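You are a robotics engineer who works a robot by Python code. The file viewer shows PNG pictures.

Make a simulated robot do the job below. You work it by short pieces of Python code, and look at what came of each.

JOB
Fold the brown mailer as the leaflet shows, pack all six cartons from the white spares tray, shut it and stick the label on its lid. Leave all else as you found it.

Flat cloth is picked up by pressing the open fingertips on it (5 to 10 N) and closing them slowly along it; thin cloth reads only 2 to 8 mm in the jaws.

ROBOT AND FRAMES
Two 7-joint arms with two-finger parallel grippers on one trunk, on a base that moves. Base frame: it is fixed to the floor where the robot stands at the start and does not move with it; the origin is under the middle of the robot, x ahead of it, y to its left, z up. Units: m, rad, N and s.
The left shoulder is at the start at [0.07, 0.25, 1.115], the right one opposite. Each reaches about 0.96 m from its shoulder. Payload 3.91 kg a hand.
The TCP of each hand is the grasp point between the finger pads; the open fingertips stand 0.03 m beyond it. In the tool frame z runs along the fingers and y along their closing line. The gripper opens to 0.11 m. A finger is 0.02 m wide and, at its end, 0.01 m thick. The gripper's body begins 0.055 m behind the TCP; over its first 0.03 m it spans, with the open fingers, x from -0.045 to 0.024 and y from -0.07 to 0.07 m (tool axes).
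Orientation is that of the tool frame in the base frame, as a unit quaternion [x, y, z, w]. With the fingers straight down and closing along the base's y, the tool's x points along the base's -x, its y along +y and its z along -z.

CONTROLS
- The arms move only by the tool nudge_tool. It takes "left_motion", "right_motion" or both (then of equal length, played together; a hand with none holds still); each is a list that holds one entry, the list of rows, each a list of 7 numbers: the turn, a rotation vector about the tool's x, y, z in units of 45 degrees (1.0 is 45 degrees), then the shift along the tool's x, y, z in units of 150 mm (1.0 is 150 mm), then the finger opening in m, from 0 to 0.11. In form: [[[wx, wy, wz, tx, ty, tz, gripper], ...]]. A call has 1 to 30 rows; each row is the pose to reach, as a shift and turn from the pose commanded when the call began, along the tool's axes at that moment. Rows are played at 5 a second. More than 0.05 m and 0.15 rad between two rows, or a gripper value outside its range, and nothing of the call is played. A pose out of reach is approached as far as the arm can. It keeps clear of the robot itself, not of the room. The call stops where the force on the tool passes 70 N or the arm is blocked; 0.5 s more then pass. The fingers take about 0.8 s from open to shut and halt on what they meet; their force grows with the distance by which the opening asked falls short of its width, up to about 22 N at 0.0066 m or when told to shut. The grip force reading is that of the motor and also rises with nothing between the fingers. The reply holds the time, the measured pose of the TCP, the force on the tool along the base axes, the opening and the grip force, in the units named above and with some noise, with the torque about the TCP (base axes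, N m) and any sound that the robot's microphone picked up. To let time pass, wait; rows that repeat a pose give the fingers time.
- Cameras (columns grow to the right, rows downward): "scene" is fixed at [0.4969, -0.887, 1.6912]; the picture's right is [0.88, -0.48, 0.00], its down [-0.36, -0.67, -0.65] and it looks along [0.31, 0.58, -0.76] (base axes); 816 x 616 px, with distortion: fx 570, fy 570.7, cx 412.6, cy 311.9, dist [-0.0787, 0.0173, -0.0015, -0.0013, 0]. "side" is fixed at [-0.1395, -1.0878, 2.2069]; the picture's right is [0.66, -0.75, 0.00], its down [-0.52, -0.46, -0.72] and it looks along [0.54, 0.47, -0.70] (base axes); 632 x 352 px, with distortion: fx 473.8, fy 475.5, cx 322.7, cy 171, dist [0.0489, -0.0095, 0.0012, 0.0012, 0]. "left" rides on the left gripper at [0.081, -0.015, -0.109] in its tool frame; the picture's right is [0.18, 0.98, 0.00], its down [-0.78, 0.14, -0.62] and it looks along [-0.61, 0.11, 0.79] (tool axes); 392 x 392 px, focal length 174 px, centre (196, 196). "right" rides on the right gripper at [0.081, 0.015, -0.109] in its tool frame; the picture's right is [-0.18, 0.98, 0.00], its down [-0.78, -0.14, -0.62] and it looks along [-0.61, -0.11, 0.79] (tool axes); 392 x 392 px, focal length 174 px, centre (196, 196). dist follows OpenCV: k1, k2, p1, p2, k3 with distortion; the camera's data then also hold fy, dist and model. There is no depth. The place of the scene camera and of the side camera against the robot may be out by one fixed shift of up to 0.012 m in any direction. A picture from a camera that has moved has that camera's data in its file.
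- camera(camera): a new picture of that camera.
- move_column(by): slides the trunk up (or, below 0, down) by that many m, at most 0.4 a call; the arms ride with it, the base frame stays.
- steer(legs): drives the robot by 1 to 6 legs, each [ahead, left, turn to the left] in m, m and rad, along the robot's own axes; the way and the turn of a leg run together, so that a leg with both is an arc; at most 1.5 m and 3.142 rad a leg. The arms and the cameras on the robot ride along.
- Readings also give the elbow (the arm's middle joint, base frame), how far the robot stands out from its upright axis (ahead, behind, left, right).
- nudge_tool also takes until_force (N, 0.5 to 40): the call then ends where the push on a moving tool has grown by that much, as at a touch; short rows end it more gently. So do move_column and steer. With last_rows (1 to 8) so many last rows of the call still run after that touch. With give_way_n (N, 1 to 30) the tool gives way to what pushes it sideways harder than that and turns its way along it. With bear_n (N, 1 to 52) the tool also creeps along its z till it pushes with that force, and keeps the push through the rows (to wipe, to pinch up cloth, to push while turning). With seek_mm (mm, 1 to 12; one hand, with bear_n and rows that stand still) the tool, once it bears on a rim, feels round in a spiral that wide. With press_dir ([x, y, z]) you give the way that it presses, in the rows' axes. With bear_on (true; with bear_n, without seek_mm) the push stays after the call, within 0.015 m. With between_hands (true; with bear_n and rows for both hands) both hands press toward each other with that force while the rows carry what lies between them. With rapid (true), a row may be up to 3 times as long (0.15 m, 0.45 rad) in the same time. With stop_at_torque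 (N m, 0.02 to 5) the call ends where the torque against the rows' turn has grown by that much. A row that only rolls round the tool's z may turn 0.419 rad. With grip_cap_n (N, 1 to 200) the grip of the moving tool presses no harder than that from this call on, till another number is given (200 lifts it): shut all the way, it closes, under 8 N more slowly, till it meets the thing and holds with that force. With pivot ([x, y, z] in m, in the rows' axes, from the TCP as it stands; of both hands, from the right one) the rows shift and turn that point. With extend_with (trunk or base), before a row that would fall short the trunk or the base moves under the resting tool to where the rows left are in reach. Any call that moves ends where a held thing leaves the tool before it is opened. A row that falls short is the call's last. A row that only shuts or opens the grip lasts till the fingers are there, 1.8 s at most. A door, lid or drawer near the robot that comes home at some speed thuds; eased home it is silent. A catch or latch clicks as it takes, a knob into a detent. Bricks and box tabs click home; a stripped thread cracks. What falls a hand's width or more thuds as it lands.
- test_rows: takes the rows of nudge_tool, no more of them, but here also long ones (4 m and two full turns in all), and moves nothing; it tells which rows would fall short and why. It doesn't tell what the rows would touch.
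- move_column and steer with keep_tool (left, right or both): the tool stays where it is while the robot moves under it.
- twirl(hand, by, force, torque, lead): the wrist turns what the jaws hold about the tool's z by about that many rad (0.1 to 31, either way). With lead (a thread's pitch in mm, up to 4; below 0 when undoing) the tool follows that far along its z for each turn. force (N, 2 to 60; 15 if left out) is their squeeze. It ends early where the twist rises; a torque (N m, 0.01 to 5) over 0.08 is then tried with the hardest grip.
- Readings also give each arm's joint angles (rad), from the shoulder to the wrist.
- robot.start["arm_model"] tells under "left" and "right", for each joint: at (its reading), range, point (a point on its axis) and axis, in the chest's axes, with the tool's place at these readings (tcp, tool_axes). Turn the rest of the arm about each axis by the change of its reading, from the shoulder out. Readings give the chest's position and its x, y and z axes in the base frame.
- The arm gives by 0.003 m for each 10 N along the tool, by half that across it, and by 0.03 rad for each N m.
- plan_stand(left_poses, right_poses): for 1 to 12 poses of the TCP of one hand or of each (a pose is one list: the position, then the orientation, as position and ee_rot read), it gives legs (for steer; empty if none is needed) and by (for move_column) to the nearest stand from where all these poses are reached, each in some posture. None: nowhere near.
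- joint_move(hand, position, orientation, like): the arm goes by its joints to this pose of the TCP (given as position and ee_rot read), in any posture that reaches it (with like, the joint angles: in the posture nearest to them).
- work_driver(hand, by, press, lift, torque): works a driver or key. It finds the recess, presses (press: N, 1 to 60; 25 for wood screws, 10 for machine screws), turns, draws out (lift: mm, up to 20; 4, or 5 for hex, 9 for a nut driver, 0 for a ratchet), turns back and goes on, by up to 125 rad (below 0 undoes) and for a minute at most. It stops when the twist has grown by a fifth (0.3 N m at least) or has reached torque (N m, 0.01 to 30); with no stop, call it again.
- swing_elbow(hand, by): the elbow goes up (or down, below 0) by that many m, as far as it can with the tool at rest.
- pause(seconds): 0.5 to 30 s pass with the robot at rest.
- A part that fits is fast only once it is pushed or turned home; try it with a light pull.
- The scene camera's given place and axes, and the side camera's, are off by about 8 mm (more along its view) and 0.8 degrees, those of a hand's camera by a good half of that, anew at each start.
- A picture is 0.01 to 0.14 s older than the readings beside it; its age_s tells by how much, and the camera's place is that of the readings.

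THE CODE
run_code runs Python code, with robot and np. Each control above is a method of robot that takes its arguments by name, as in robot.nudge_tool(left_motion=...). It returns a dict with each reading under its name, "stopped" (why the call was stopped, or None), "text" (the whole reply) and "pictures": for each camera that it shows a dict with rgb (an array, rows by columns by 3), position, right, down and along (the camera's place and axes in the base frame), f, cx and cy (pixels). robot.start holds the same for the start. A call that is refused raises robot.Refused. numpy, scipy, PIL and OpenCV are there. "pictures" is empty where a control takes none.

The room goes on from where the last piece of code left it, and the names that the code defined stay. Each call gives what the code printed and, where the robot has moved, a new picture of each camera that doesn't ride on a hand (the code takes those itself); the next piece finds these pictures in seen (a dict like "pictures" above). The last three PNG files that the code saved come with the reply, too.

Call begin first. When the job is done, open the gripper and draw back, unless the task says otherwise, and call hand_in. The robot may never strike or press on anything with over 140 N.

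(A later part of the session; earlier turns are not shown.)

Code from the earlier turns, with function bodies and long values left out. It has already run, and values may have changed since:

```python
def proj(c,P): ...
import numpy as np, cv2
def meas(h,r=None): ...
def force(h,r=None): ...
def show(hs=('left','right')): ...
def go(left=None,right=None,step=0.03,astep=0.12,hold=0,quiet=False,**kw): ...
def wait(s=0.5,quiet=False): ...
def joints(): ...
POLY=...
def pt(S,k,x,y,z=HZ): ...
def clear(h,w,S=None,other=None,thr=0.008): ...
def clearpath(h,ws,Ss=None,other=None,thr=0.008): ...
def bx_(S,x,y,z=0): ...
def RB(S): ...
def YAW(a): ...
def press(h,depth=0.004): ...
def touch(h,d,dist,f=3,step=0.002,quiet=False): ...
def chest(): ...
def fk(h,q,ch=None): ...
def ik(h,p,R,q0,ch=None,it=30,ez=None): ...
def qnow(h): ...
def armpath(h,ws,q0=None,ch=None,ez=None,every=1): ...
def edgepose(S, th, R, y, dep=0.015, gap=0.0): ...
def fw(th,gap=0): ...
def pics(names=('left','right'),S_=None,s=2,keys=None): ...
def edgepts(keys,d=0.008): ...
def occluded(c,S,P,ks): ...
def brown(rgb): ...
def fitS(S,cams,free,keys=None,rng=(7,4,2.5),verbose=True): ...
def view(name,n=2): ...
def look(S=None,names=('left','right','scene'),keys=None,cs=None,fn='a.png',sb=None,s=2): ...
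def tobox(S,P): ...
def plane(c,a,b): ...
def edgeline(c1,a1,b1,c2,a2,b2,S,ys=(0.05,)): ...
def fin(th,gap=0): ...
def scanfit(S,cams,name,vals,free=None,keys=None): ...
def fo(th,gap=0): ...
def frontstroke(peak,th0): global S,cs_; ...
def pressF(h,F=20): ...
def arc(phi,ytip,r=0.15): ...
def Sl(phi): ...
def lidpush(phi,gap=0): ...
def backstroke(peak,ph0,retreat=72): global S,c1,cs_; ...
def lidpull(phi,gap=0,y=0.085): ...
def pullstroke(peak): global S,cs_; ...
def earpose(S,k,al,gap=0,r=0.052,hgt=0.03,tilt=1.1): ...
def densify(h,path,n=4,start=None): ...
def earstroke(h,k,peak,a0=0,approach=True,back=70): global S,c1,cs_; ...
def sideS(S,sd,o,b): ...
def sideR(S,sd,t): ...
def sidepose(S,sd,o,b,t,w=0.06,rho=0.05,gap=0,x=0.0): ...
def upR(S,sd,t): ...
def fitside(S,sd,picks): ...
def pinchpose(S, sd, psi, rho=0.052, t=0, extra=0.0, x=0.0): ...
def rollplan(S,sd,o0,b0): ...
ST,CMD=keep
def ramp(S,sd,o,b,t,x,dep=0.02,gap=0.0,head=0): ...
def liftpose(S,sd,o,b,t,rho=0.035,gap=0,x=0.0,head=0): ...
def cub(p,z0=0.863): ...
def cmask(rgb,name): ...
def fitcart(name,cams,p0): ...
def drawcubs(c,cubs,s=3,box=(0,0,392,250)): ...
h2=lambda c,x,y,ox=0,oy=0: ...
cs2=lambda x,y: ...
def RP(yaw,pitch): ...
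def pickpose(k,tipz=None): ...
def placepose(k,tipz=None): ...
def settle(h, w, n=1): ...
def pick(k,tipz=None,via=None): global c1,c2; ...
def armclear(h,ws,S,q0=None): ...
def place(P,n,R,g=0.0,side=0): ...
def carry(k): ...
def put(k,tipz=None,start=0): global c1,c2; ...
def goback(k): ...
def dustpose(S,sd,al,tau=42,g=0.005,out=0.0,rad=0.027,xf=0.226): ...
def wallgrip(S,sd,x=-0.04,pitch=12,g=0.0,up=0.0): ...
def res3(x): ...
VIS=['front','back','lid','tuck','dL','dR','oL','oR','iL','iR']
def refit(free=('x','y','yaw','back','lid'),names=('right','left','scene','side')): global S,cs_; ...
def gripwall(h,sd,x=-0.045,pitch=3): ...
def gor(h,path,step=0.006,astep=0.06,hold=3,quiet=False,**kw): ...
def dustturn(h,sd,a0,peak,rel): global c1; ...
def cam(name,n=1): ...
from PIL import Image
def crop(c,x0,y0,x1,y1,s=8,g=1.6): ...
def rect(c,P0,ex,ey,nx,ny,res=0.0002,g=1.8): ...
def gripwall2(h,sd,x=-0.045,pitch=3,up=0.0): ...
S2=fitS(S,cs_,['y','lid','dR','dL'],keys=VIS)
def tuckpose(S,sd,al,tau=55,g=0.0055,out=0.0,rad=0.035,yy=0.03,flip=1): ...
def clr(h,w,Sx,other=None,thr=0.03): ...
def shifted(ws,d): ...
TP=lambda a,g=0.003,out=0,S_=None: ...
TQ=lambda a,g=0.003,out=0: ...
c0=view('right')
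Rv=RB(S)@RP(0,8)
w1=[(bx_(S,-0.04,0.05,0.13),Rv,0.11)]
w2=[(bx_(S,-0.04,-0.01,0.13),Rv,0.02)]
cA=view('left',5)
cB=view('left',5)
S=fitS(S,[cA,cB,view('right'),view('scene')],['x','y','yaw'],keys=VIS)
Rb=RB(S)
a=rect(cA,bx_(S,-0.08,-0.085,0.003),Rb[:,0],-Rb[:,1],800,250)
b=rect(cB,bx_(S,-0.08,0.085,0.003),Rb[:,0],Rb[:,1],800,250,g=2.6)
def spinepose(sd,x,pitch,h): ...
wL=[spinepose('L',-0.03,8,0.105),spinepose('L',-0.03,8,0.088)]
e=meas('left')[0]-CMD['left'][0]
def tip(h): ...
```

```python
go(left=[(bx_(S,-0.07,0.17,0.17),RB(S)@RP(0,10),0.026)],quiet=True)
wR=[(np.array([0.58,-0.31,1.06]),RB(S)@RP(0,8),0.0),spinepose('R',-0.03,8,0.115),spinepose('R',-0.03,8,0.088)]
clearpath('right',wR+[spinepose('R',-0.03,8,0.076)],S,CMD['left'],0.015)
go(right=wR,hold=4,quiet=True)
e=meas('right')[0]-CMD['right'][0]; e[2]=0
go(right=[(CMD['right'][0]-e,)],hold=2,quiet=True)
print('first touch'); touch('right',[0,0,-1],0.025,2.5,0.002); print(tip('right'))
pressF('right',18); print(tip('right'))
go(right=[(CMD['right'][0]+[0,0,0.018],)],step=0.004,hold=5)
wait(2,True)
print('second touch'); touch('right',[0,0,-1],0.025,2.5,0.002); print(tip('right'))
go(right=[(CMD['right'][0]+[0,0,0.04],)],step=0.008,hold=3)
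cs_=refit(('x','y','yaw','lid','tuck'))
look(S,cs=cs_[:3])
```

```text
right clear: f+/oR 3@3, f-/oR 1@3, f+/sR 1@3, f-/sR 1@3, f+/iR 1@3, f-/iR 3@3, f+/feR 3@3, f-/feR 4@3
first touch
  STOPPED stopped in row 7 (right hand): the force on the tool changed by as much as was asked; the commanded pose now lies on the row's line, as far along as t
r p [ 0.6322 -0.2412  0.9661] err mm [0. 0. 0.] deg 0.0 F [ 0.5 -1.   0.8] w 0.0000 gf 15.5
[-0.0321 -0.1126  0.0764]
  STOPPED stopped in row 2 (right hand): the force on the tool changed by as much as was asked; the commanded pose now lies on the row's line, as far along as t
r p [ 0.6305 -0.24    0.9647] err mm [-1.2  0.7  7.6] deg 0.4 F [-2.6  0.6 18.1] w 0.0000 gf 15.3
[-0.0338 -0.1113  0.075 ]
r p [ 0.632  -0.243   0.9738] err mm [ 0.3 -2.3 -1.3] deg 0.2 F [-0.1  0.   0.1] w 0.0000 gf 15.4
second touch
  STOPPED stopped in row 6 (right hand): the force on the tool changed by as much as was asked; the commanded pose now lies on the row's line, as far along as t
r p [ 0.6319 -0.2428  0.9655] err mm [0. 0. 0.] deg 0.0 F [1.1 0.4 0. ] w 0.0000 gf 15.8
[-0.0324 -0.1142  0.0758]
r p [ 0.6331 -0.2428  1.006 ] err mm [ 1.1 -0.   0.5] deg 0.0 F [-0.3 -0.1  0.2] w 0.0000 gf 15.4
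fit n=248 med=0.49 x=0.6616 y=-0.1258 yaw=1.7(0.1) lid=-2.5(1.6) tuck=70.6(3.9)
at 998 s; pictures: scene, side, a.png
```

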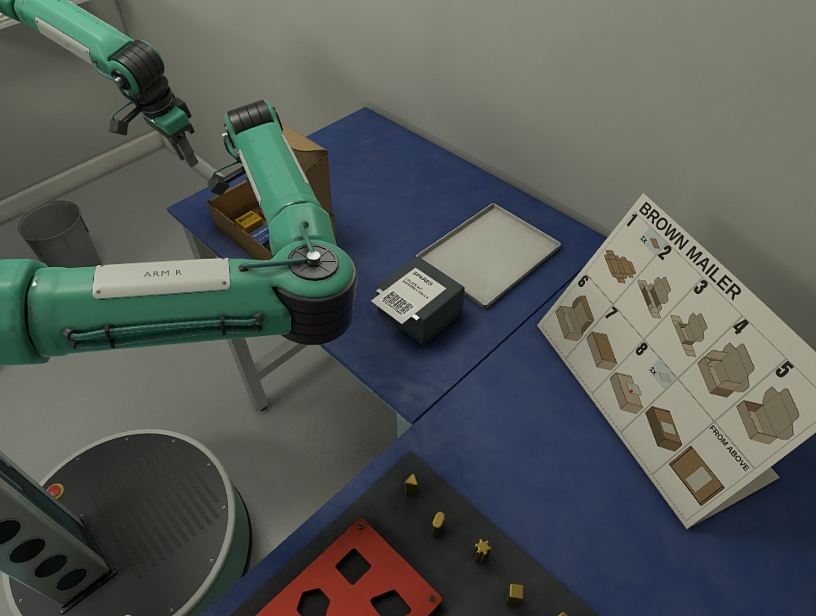

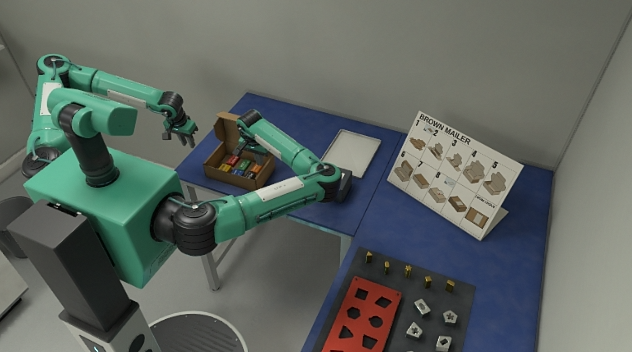

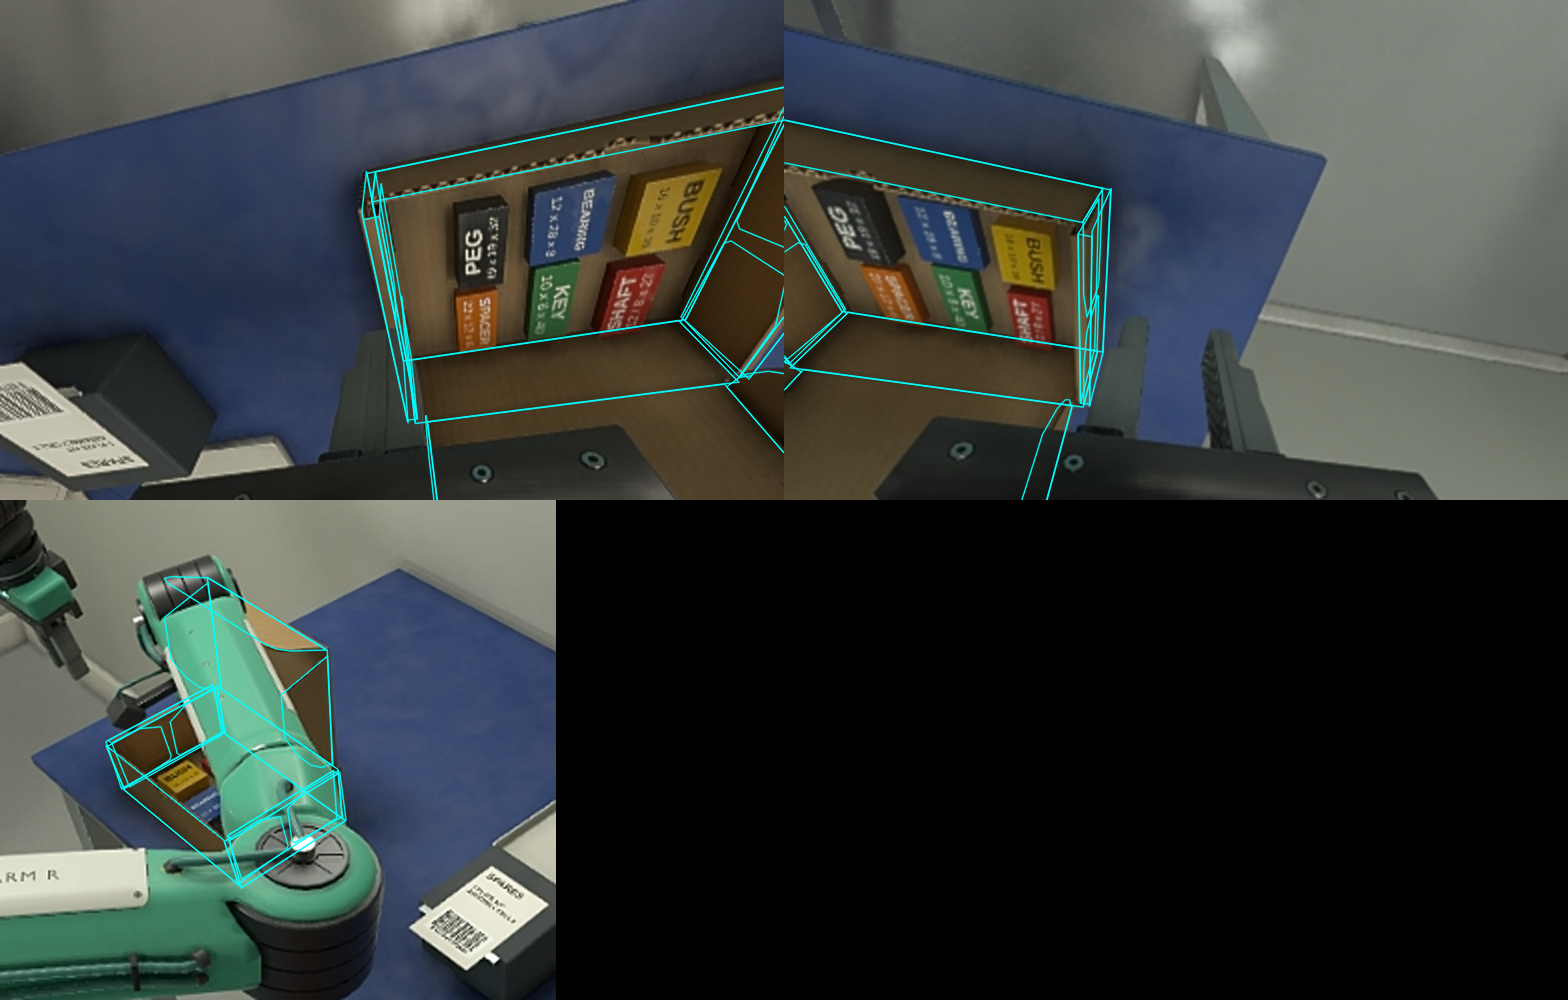

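```python
S.update(x=0.6625,y=-0.1275,yaw=1.7,lid=-1.6,tuck=72)
def spinepose2(sd,x,pitch,h,yaw=0,yo=0.0):
    # lowest edge of the closed fingertips at box x, height h
    sg=1 if sd=='L' else -1; R=RB(S)@RP(yaw,pitch)
    P=bx_(S,x,sg*0.1135+yo,h)
    return (P-R[:,0]*0.01-R[:,2]*0.03,R,0.0)
for pitch,x in ((40,-0.05),(50,-0.05),(50,-0.058)):
    w=spinepose2('L',x,pitch,0.0755)
    print(pitch,x); armpath('left',[w])
    for th in (30,38,45,52):
        d=clr('left',w,dict(S,lid=th),None,0.015)
        print('  ',th,{k:v for k,v in d.items() if k.split('/')[1] in('lid','tuck','dL','dR','front')})
for th in (0,30,45,60,64,70,80,90,92.5):
    for be in (72,103):
        Sx=dict(S,lid=th,tuck=be)
        print(th,be,'crease',np.round(tobox(S,pt(Sx,'lid',0.2875,0,0)),4),'tip outer',np.round(tobox(S,pt(Sx,'tuck',0.353,0,0)),4),end=' | ')
    print()
print('front top inner',np.round(tobox(S,pt(S,'front',min(p[0] for p in POLY['front']),0,0.003)),4),'hinge',np.round(tobox(S,pt(S,'lid',0.1445,0,0.0015)),4))
print(POLY['front'])
```

```text
40 -0.05
0 [ 1.69  0.54 -2.12  2.14 -2.49  1.27 -1.2 ] elb [0.47 0.31 1.28]  
   30 {'body/tuck': 13}
   38 {'body/tuck': 0}
   45 {'F-/tuck': 9, 'body/tuck': 8, 'f+/dL': 13, 'f-/dL': 8, 'F+/dL': 13, 'F-/dL': 7}
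   52 {'F+/tuck': 11, 'F-/tuck': -2, 'f+/dL': 10, 'f-/dL': 0, 'F+/dL': 10, 'F-/dL': 0}
50 -0.05
0 [ 1.64  0.52 -2.17  2.18 -2.73  1.39 -1.08] elb [0.48 0.3  1.26]  
   30 {}
   38 {'body/tuck': 10}
   45 {'body/tuck': 13, 'f+/dL': 14, 'f-/dL': 9, 'F-/dL': 11}
   52 {'F-/tuck': 2, 'f+/dL': 10, 'f-/dL': 0, 'F+/dL': 12, 'F-/dL': 5}
50 -0.058
0 [ 1.64  0.52 -2.17  2.2  -2.74  1.41 -1.07] elb [0.48 0.3  1.26]  
   30 {'f+/front': 15, 'f-/front': 15}
   38 {'f+/front': 15, 'f-/front': 15}
   45 {'f+/front': 15, 'f-/front': 15, 'f-/dL': 15}
   52 {'f+/front': 15, 'f-/front': 15, 'F-/tuck': 6, 'f+/dL': 11, 'f-/dL': 3, 'F-/dL': 13}
0 72 crease [ 0.0848 -0.      0.2147] tip outer [ 0.0225 -0.      0.2391] | 0 103 crease [ 0.0848 -0.      0.2147] tip outer [0.0186 0.     0.2043] | 
30 72 crease [0.0124 0.     0.1995] tip outer [-0.0538 -0.      0.1894] | 30 103 crease [0.0124 0.     0.1995] tip outer [-0.0397  0.      0.1574] | 
45 72 crease [-0.0184  0.      0.1784] tip outer [-0.0798  0.      0.1516] | 45 103 crease [-0.0184  0.      0.1784] tip outer [-0.0579 -0.      0.1242] | 
60 72 crease [-0.0427 -0.      0.15  ] tip outer [-0.095   0.      0.1083] | 60 103 crease [-0.0427 -0.      0.15  ] tip outer [-0.0668  0.      0.0875] | 
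64 72 crease [-0.0479  0.      0.1415] tip outer [-0.0971 -0.      0.0962] | 64 103 crease [-0.0479  0.      0.1415] tip outer [-0.0675 -0.      0.0774] | 
70 72 crease [-0.0545  0.      0.128 ] tip outer [-0.0987 -0.      0.0778] | 70 103 crease [-0.0545  0.      0.128 ] tip outer [-0.0673 -0.      0.0623] | 
80 72 crease [-0.0622  0.      0.1043] tip outer [-0.0971  0.      0.0472] | 80 103 crease [-0.0622  0.      0.1043] tip outer [-0.0635 -0.      0.0374] | 
90 72 crease [-0.0657 -0.      0.0797] tip outer [-0.0901 -0.      0.0173] | 90 103 crease [-0.0657 -0.      0.0797] tip outer [-0.0553 -0.      0.0135] | 
92.5 72 crease [-0.0659 -0.      0.0734] tip outer [-0.0876 -0.      0.0101] | 92.5 103 crease [-0.0659 -0.      0.0734] tip outer [-0.0527 -0.      0.0078] | 
front top inner [-0.0769  0.      0.0715] hinge [0.0771 0.     0.0719]
[(-0.074, -0.1122), (-0.074, 0.1122), (-0.144, 0.1122), (-0.144, -0.1122)]
at 998 s; pictures: none, as the robot has not moved
```

```python
wl=spinepose2('L',-0.054,46,0.0755,-18)
armpath('left',[wl])
for th in (30,40,48):
    d=clr('left',wl,dict(S,lid=th),None,0.02); print('  ',th,{k:v for k,v in d.items() if k.split('/')[1] in('lid','tuck','dL','dR','front')})
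Rp=RB(S)@RP(0,0)
def lidpush(th,d=0.014,gap=0.0,y=0.0,R=None):
    # front-bottom edge of the closed fingertips on the lid's outer face, d below the tuck crease
    R=Rp if R is None else R
    P=pt(dict(S,lid=th),'lid',0.2875-d,y,-gap)
    return (P-R[:,0]*0.01-R[:,2]*0.03,R,0.0)
w0=lidpush(-1.6,0.014,0.012,0.02)
up=(w0[0]+[0,0,0.07],Rp,0.0)
wr=[(bx_(S,-0.05,-0.13,0.23),Rp,0.0),(bx_(S,-0.04,-0.11,0.31),Rp,0.0),up,w0]
clearpath('right',wr,S,wl,0.015)
armpath('right',wr+[lidpush(t,0.014,0,0.02) for t in (20,40)])
for th in (10,25,40):
    print(th,clr('right',lidpush(th,0.014,0,0.02),dict(S,lid=th),wl,0.02))
```

```text
0 [ 1.62  0.7  -2.11  2.21 -2.76  1.08 -1.43] elb [0.44 0.36 1.25]  
   30 {'f+/front': 19, 'f-/front': 17, 'F-/front': 19}
   40 {'f+/front': 19, 'f-/front': 17, 'F-/front': 19, 'body/tuck': 17}
   48 {'f+/front': 19, 'f-/front': 17, 'F-/front': 19, 'F-/tuck': 17, 'f+/dL': 10, 'f-/dL': 9, 'F+/dL': 14, 'F-/dL': 11}
right clear: f+/lid 11@3, f-/lid 11@3, F+/lid 14@3, F-/lid 14@3, f+/tuck 11@3, f-/tuck 11@3, F+/tuck 14@3, F-/tuck 14@3
0 [ 1.49  0.59 -1.38  1.78 -1.61  1.72 -2.  ] elb [ 0.46 -0.59  1.22]  
1 [ 1.6   0.51 -1.33  1.7  -1.51  1.83 -1.99] elb [ 0.47 -0.56  1.27]  
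2 [ 1.65  0.   -1.4   0.85 -1.62  1.75 -2.33] elb [ 0.52 -0.36  1.28]  
3 [ 1.56  0.02 -1.44  0.9  -1.66  1.67 -2.31] elb [ 0.52 -0.37  1.25]  
4 [ 1.53  0.14 -1.43  1.21 -1.65  1.68 -2.11] elb [ 0.51 -0.42  1.24]  
5 [ 1.5   0.19 -1.44  1.39 -1.67  1.67 -2.  ] elb [ 0.51 -0.44  1.22]  
10 {'f+/lid': 0, 'f-/lid': 0, 'F+/lid': 10, 'F-/lid': 10, 'f+/tuck': 2, 'f-/tuck': 2, 'F+/tuck': 10, 'F-/tuck': 10}
25 {'f+/lid': 0, 'f-/lid': 0, 'F+/lid': 12, 'F-/lid': 12, 'f+/tuck': 5, 'f-/tuck': 5, 'F+/tuck': 12, 'F-/tuck': 12}
40 {'f+/lid': 0, 'f-/lid': 0, 'F+/lid': 16, 'F-/lid': 16, 'f+/tuck': 8, 'f-/tuck': 8, 'F+/tuck': 16, 'F-/tuck': 16}
at 998 s; pictures: none, as the robot has not moved
```

```python
wl=spinepose2('L',-0.054,44,0.0755,-12)
go(right=wr,hold=2)
wls=[(wl[0]+[0,0,0.04],wl[1],0.0),(wl[0]+[0,0,0.012],wl[1],0.0)]
clearpath('left',wls,S,CMD['right'],0.01)
go(left=wls,hold=3); joints()
pressF('left',14)
cs_=[view(n) for n in ('right','left','scene')]
look(S,cs=cs_)
```

```text
r p [ 0.7728 -0.1039  1.0889] err mm [ 1.2  0.4 -0.7] deg 0.1 F [ 0.1 -0.1 -0.4] w 0.0000 gf 14.8
left clear: 
l p [ 0.5902 -0.0105  0.9768] err mm [-1.5  2.7  0.8] deg 0.3 F [ 0.1 -0.1  0.1] w 0.0001 gf 17.4
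l q [1.663, 0.663, -2.094, 2.227, -2.648, 1.18, -1.375] elbow [0.445 0.347 1.267]
r q [1.592, 0.033, -1.496, 0.918, -1.6, 1.642, -2.295] elbow [ 0.517 -0.376  1.254]
chest [ 0.052 -0.128  1.247] base [ 0.049 -0.13 ] head -0.3
  STOPPED stopped in row 9 (left hand): the force on the tool changed by as much as was asked; the commanded pose now lies on the row's line, as far along as th
l p [ 0.5895 -0.013   0.9622] err mm [-0.9 -1.4  6.4] deg 0.7 F [-0.9 -0.2 13.4] w 0.0001 gf 16.9
at 1009 s; pictures: scene, side, a.png
```

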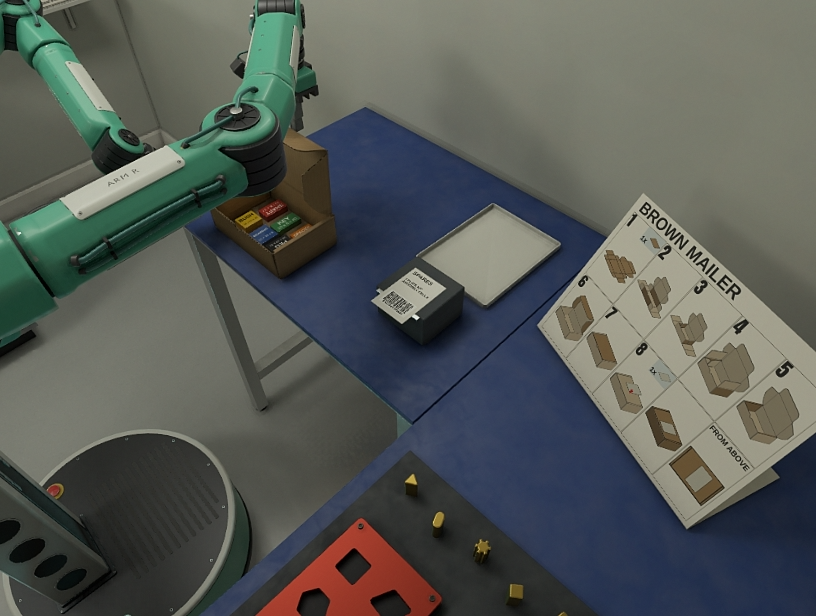

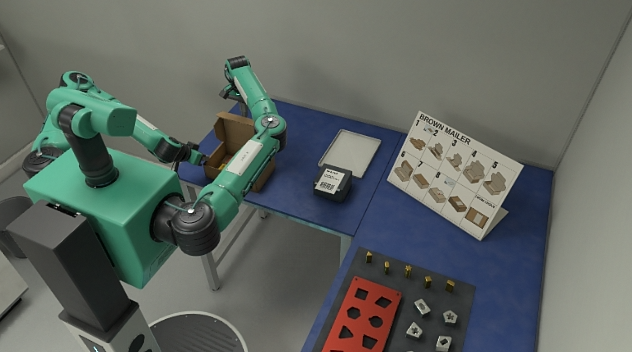

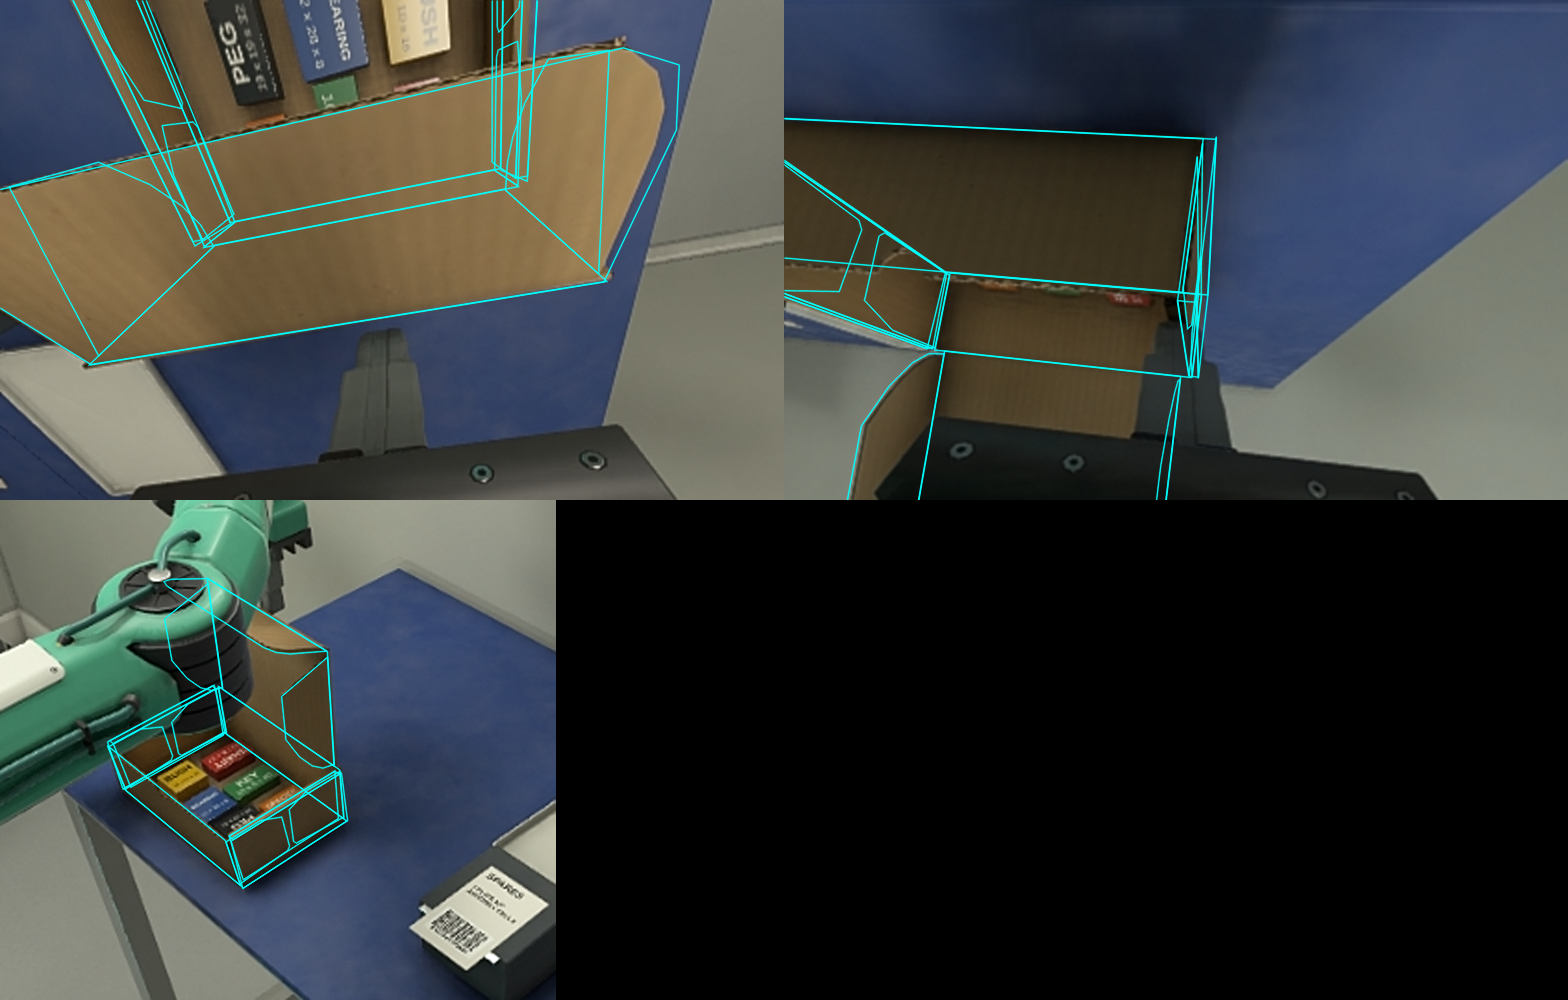

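```python
c=view('right',4); cl=view('left',4)
ims=[]
for dl in (84,88,92):
    Sx=dict(S,dL=dl)
    print(dl,np.round(proj(c,np.array([pt(Sx,'dL',0.261,0.164,0.0),pt(Sx,'dL',0.261,0.164,0.003),pt(Sx,'dL',0.209,0.164,0.0)])),1).tolist())
print(np.round(proj(c,np.array([pt(S,'lid',0.2875,0.103,0.0),pt(S,'lid',0.2875,-0.103,0.0)])),1))
Image.fromarray(np.hstack([np.array(crop(c,270,0,350,150,8,1.2)),np.array(crop(cl,130,130,230,280,8,2.2))])).save('a.png')
```

```text
84 [[320.3, 22.7], [315.1, 23.2], [285.4, 27.8]]
88 [[312.9, 23.5], [307.6, 24.5], [280.1, 28.4]]
92 [[305.4, 25.0], [300.0, 26.4], [274.7, 29.4]]
[[303.  142.7]
 [ 45.8 183.9]]
at 1009 s; pictures: a.png
```

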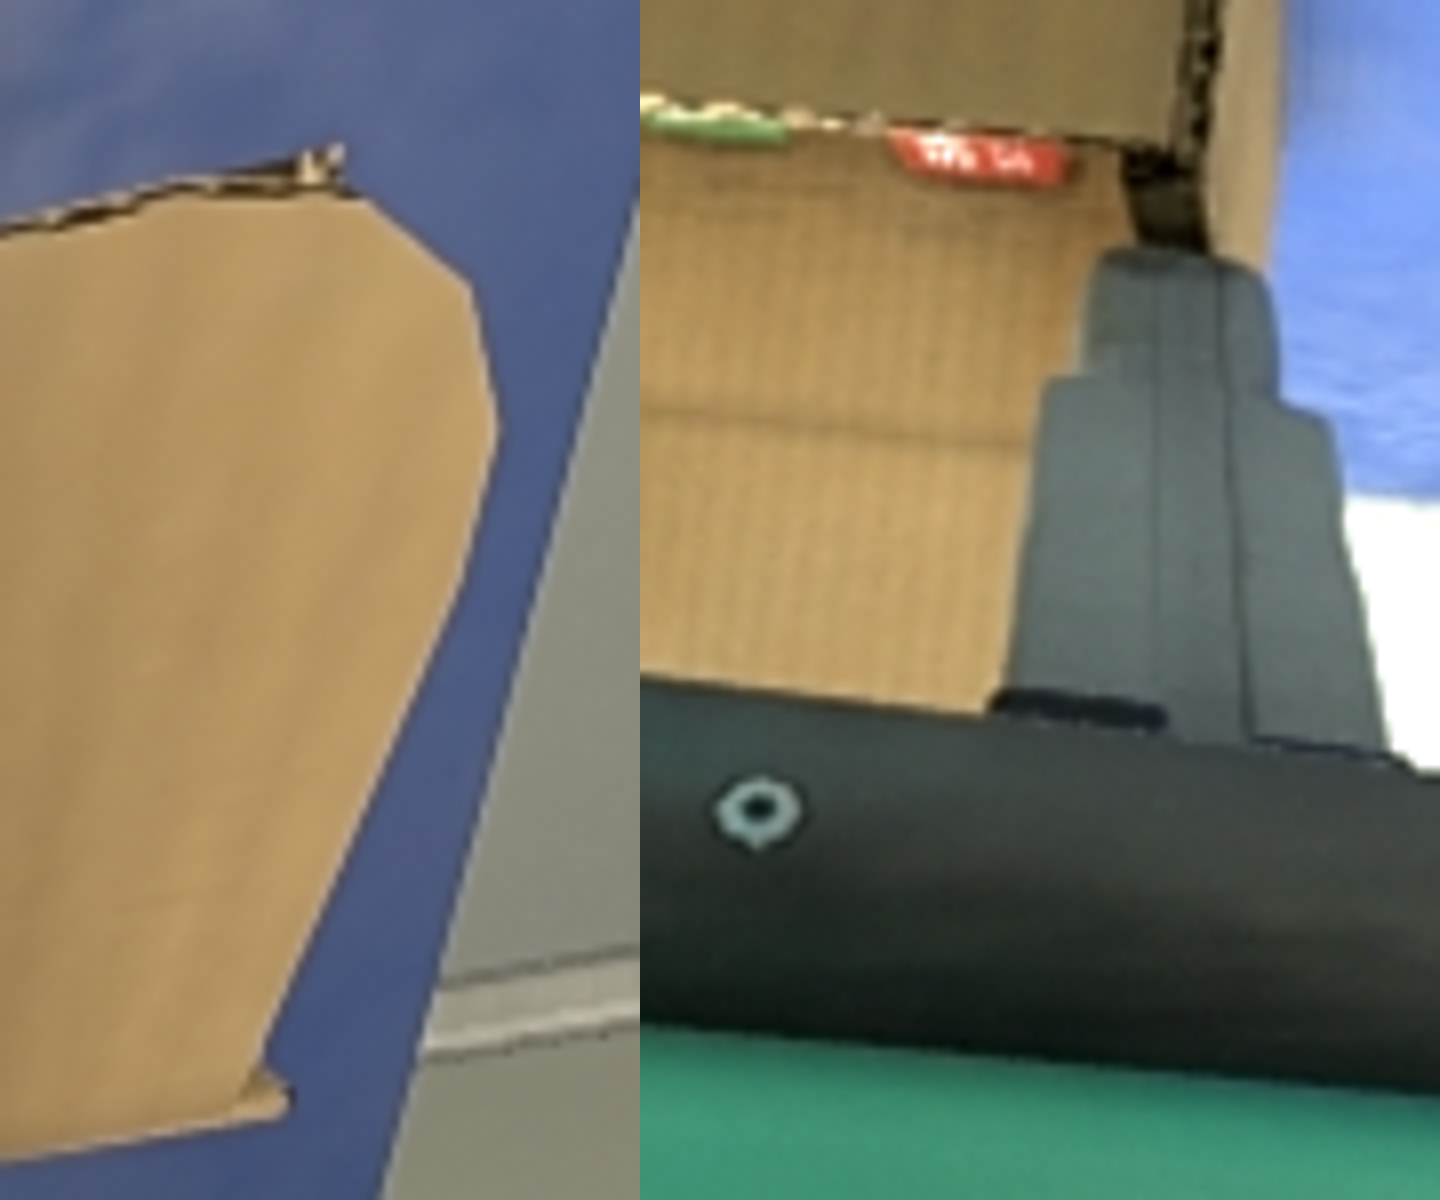

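```python
S['dL']=89.7
r=go(right=[lidpush(t,0.014,0,0.02) for t in (0,5,10,15,20)],step=0.005,hold=3); show(['left'])
if not r['stopped'] and np.linalg.norm(force('right'))<6:
    r=go(right=[lidpush(t,0.014,0,0.02) for t in (25,30,35,41)],step=0.005,hold=3); show(['left'])
S['lid']=41
cs_=refit(('x','y','yaw','lid','tuck'))
look(S,cs=cs_[:3])
```

```text
r p [ 0.7137 -0.1073  1.0873] err mm [ 2.1 -1.2  1.9] deg 0.1 F [ 0.9 -0.1  0.2] w 0.0000 gf 15.2
l p [ 0.5895 -0.0132  0.9622] err mm [-0.8 -1.6  6.4] deg 0.6 F [-1.3  0.1 13.4] w 0.0001 gf 16.9
r p [ 0.6701 -0.1089  1.0651] err mm [ 0.3 -1.6  1.3] deg 0.1 F [1.6 0.1 1.5] w 0.0000 gf 15.0
l p [ 0.5895 -0.0132  0.9622] err mm [-0.8 -1.6  6.4] deg 0.6 F [-1.1  0.4 13.7] w 0.0001 gf 17.2
fit n=256 med=0.36 x=0.6618 y=-0.1258 yaw=2.3(0.1) lid=40.4(0.1) tuck=65.0(0.5)
at 1016 s; pictures: scene, side, a.png
```

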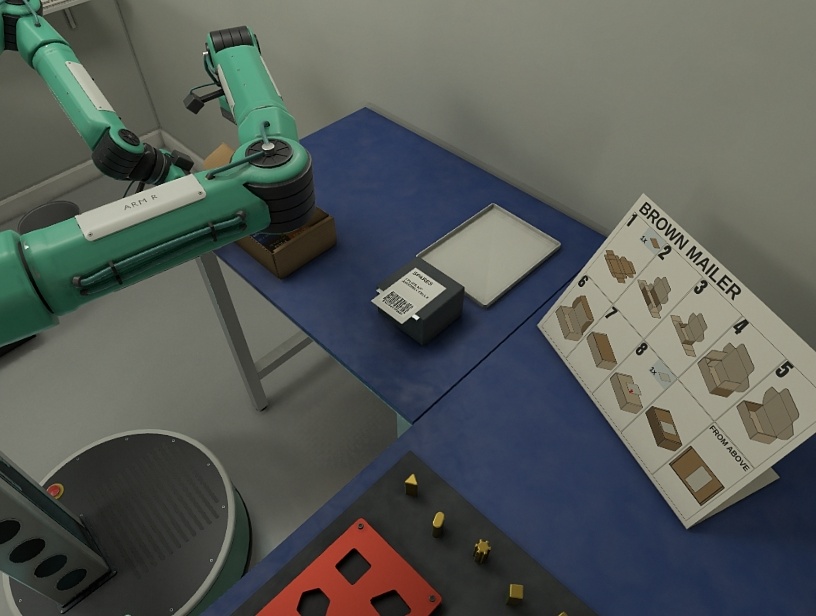

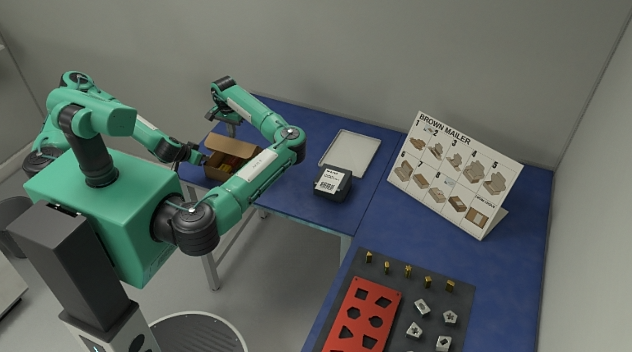

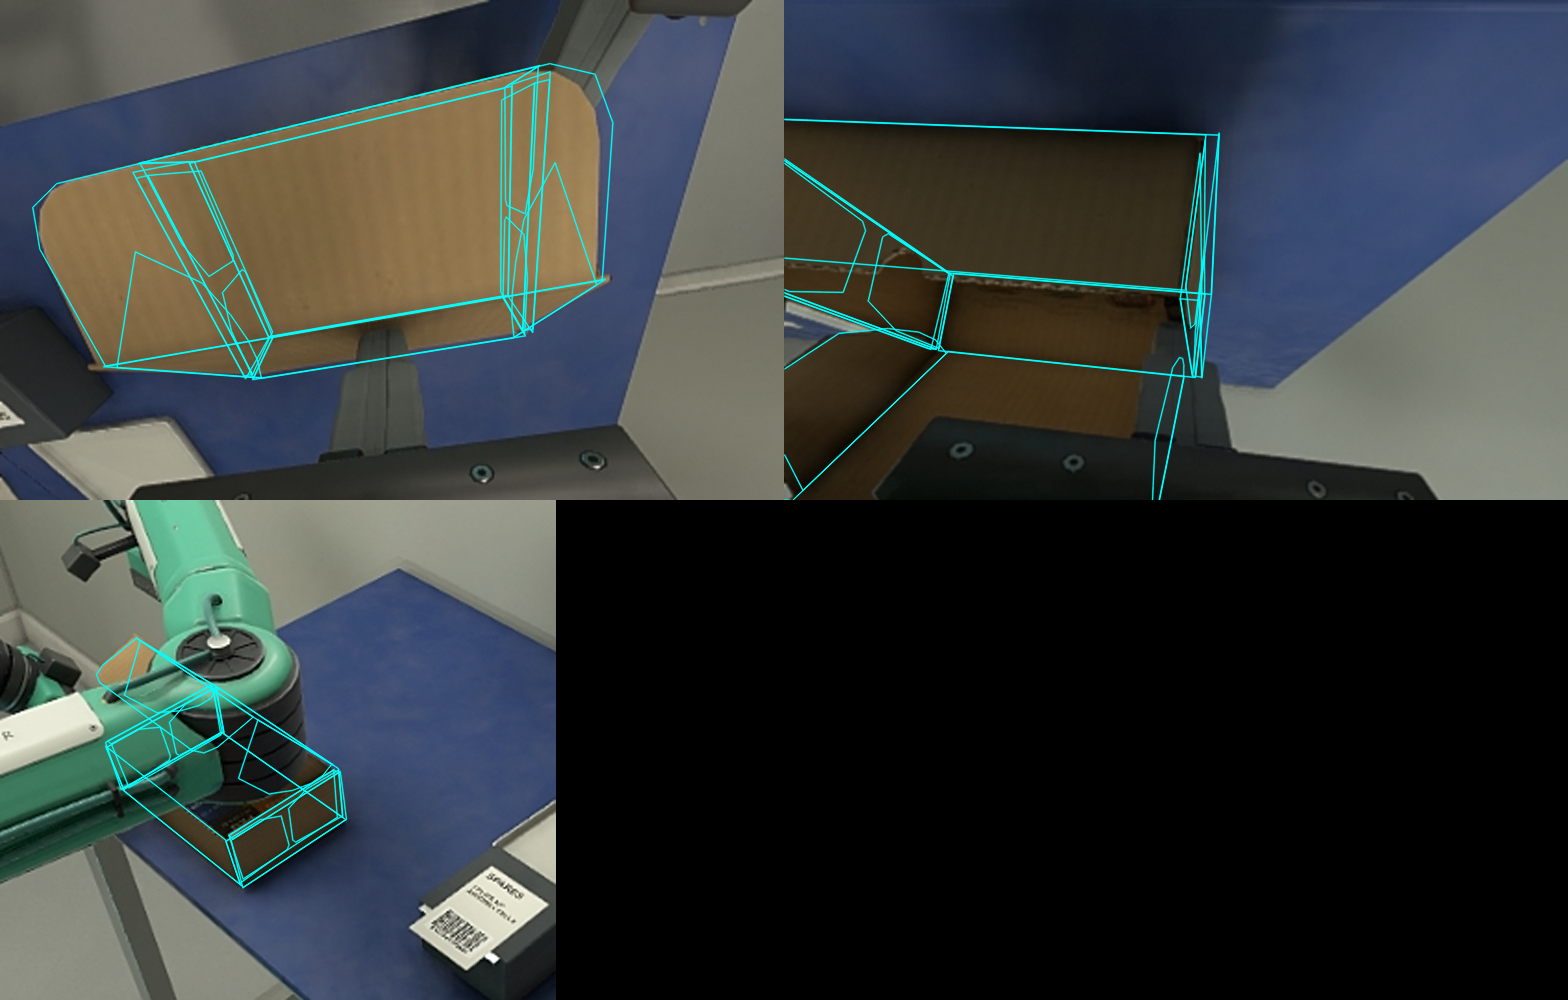

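```python
S.update(x=0.6622,y=-0.1268,yaw=2.0,tuck=71)
def corner(th,y=0.02,dz=0.0):
    P=pt(dict(S,lid=th),'lid',0.2875,y,0.0)
    return (P+[0,0,0.03+dz],Rp,0.0)
go(right=[lidpush(41,0.0,0,0.02),corner(41)],step=0.004,hold=3)
go(left=[(CMD['left'][0]+[0,0,0.012],)],step=0.003,hold=2)
wl2=[(CMD['left'][0]+[-0.02,0.03,0.015],None,0.0),(bx_(S,-0.05,0.2,0.11),None,0.06)]
clearpath('left',wl2,S,CMD['right'],0.012)
go(left=wl2,hold=2); show(['right'])
cs_=[view(n) for n in ('right','left','scene')]
look(S,cs=cs_)
```

```text
r p [ 0.6521 -0.108   1.0758] err mm [ 1.4 -0.8  1. ] deg 0.1 F [ 1.3 -0.6  1.3] w 0.0000 gf 15.5
l p [ 0.5895 -0.0115  0.9687] err mm [-0.8  0.1  0.9] deg 0.3 F [ 0.6  0.2 -0.2] w 0.0001 gf 17.3
left clear: 
l p [0.6048 0.0712 0.9706] err mm [-0.4 -0.2  0.6] deg 0.1 F [-0.1  0.1 -0.3] w 0.0596 gf 0.1
r p [ 0.6513 -0.1062  1.0767] err mm [0.6 1.  1.9] deg 0.3 F [-0.5 -0.6  2.9] w 0.0000 gf 15.4
at 1021 s; pictures: scene, side, a.png
```

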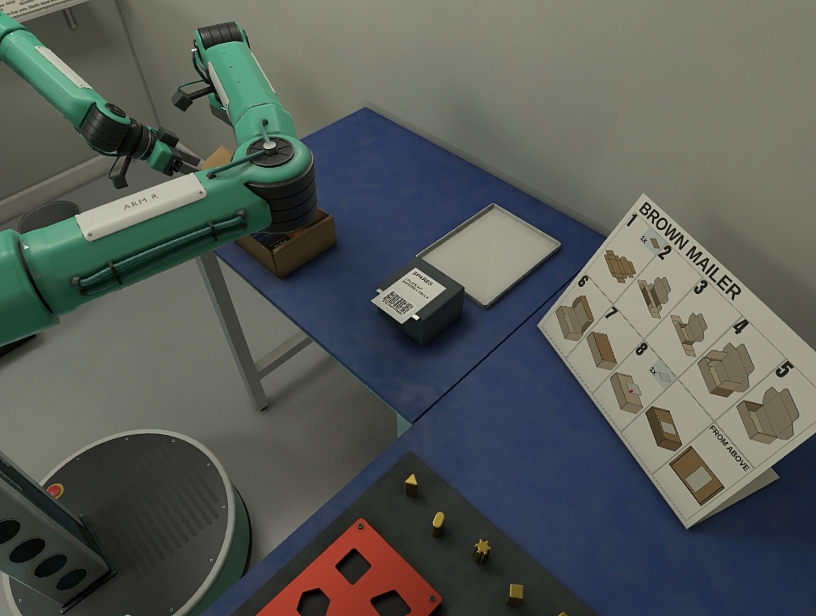

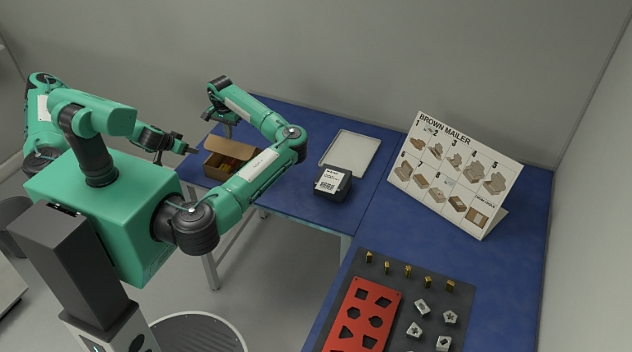

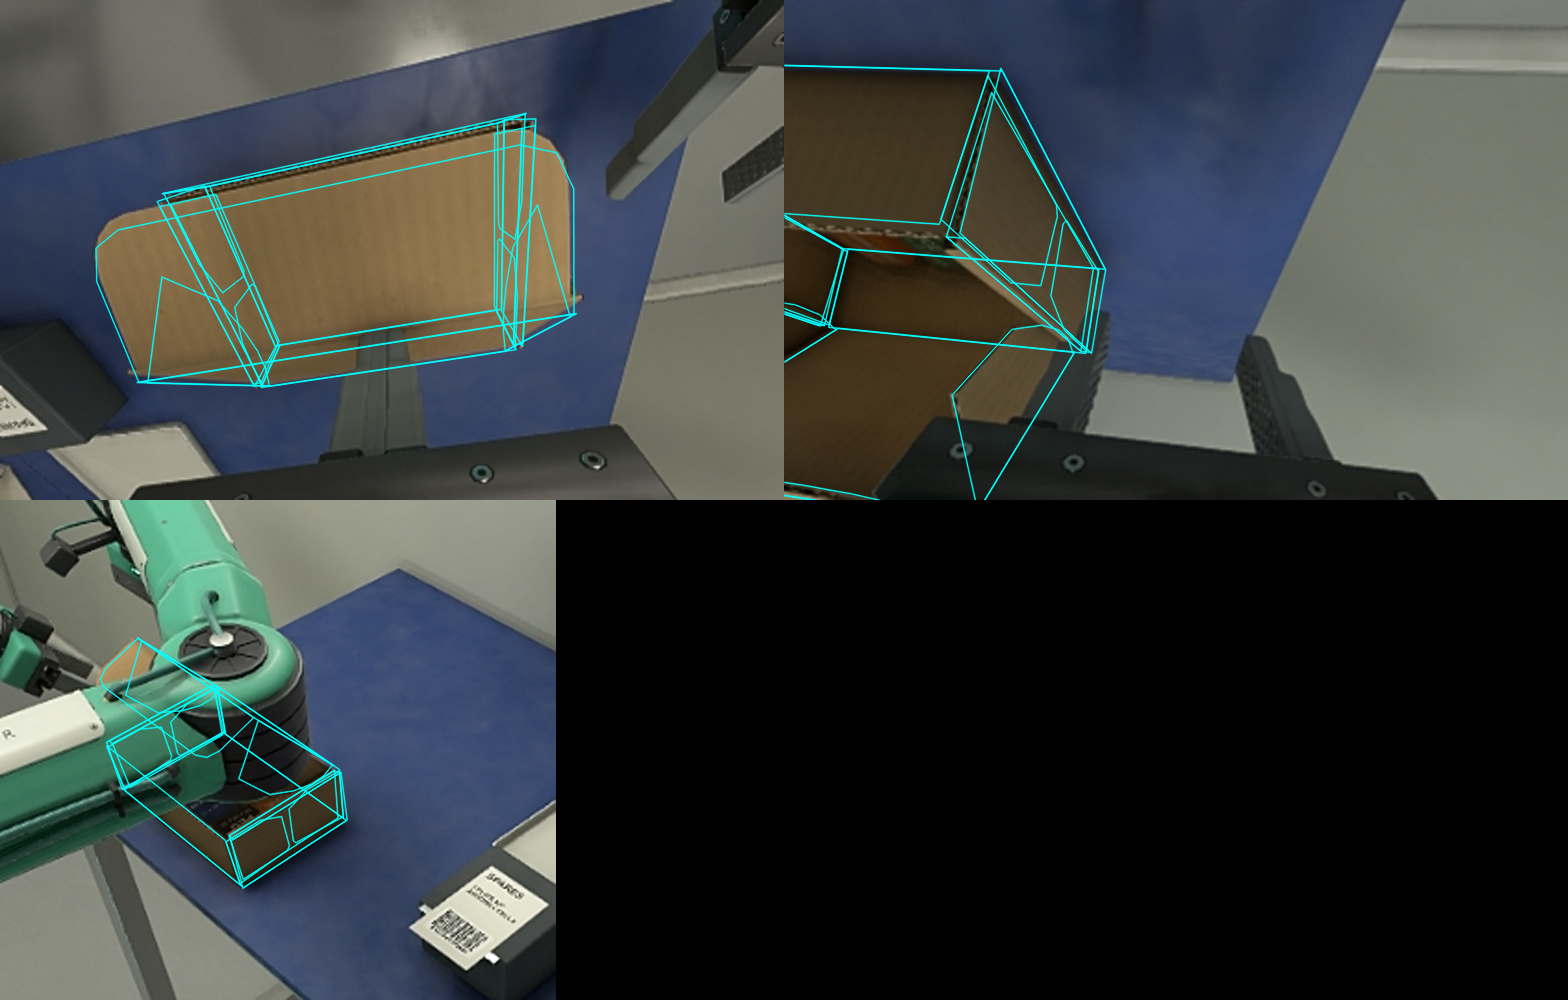

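```python
wl3=[(bx_(S,-0.04,0.21,0.09),RB(S)@RP(-75,50),0.11)]
clearpath('left',wl3,S,CMD['right'],0.015); armpath('left',wl3)
go(left=wl3,hold=3)
cs_=[view(n,3) for n in ('right','left','scene')]
S2=fitS(dict(S,lid=42.5),cs_,['x','y','yaw','back','lid','tuck','front'],keys=VIS)
look(S2,cs=cs_)
```

```text
left clear: 
0 [ 1.99  0.77 -2.7   1.85 -2.67 -0.34 -2.21] elb [0.4  0.39 1.35]  [3]
  >> ['left hand out of reach, approached as far as the arm can: row 9 (row 9: joint 3 at its end (1 is at the shoulder); short by 0.003 m and 0.14 rad)']
l p [0.611  0.0781 0.9551] err mm [0. 0. 0.] deg 0.0 F [-0.6  0.6  0.2] w 0.1054 gf 0.0
Traceback (most recent call last):
  File "code128", line 3, in <module>
    go(left=wl3,hold=3)
    ~~^^^^^^^^^^^^^^^^^
RuntimeError: fell short
at 1023 s; pictures: scene, side
```

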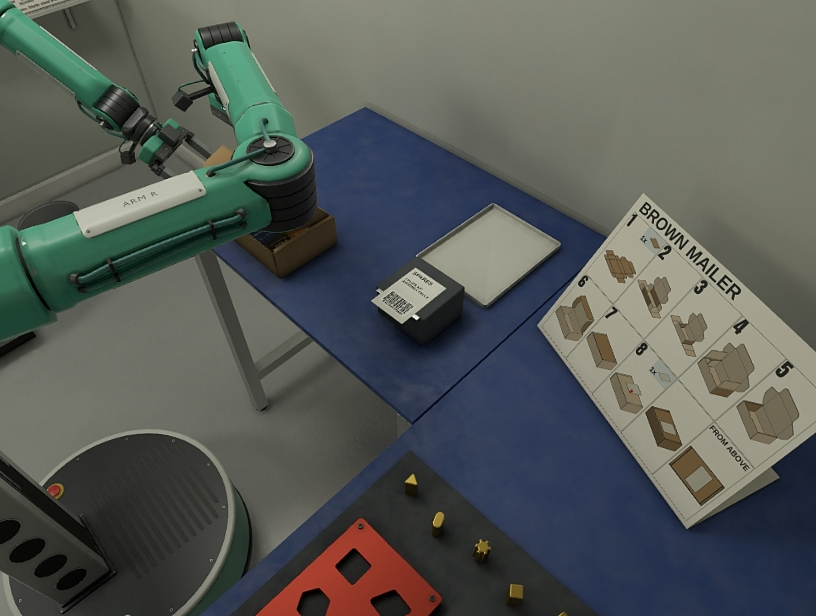

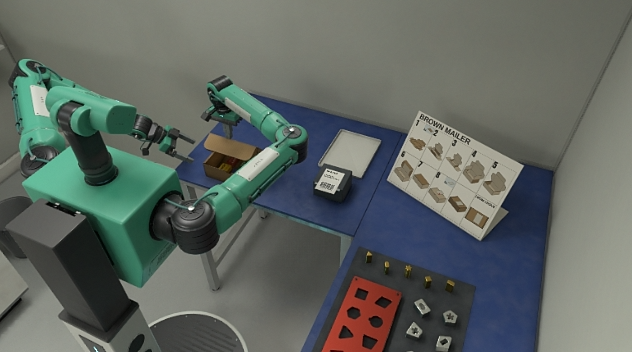

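```python
joints(); show()
cs_=[view(n,3) for n in ('right','left','scene')]
S2=fitS(dict(S,lid=42.5),cs_,['x','y','yaw','back','lid','tuck','front'],keys=VIS)
look(S2,cs=cs_)
wb=[(bx_(S,-0.05,0.2,0.11),RB(S)@RP(-30,42),0.06),(bx_(S,-0.03,0.21,0.13),RB(S)@RP(-20,15),0.06),(bx_(S,-0.02,0.2,0.11),RB(S)@RP(-80,25),0.11)]
armpath('left',densify('left',wb)[::2])
```

```text
l q [1.92, 0.909, -2.536, 1.993, -2.128, 0.005, -2.656] elbow [0.368 0.426 1.326]
r q [1.548, 0.222, -1.499, 1.475, -1.6, 1.635, -1.93] elbow [ 0.511 -0.453  1.244]
chest [ 0.054 -0.127  1.253] base [ 0.049 -0.13 ] head -0.3
l p [0.611  0.0781 0.9551] err mm [0. 0. 0.] deg 0.0 F [-0.6  0.6  0.2] w 0.1054 gf 0.0
r p [ 0.6514 -0.107   1.0763] err mm [0.6 0.2 1.5] deg 0.3 F [-1.8 -0.5  2.3] w 0.0000 gf 15.3
fit n=168 med=0.26 x=0.6582 y=-0.1276 yaw=1.8(0.1) back=84.3(0.7) lid=45.9(0.9) tuck=69.9(1.3) front=91.5(0.2)
0 [ 1.69  1.03 -2.2   2.04 -2.2   0.28 -2.61] elb [0.34 0.46 1.27]  
1 [ 1.5   1.05 -1.94  2.13 -2.45  0.63 -2.23] elb [0.34 0.46 1.23]  
2 [ 1.56  0.98 -1.92  2.13 -2.31  0.86 -2.13] elb [0.36 0.44 1.24]  
3 [ 1.66  0.89 -1.94  2.03 -1.96  1.02 -2.23] elb [0.39 0.42 1.27]  
4 [ 1.68  0.87 -1.95  1.94 -1.77  1.   -2.58] elb [0.39 0.41 1.28]  
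5 [ 1.63  0.9  -1.92  1.86 -1.54  0.88 -3.31] elb [0.39 0.42 1.26]  [7]
at 1023 s; pictures: a.png
```

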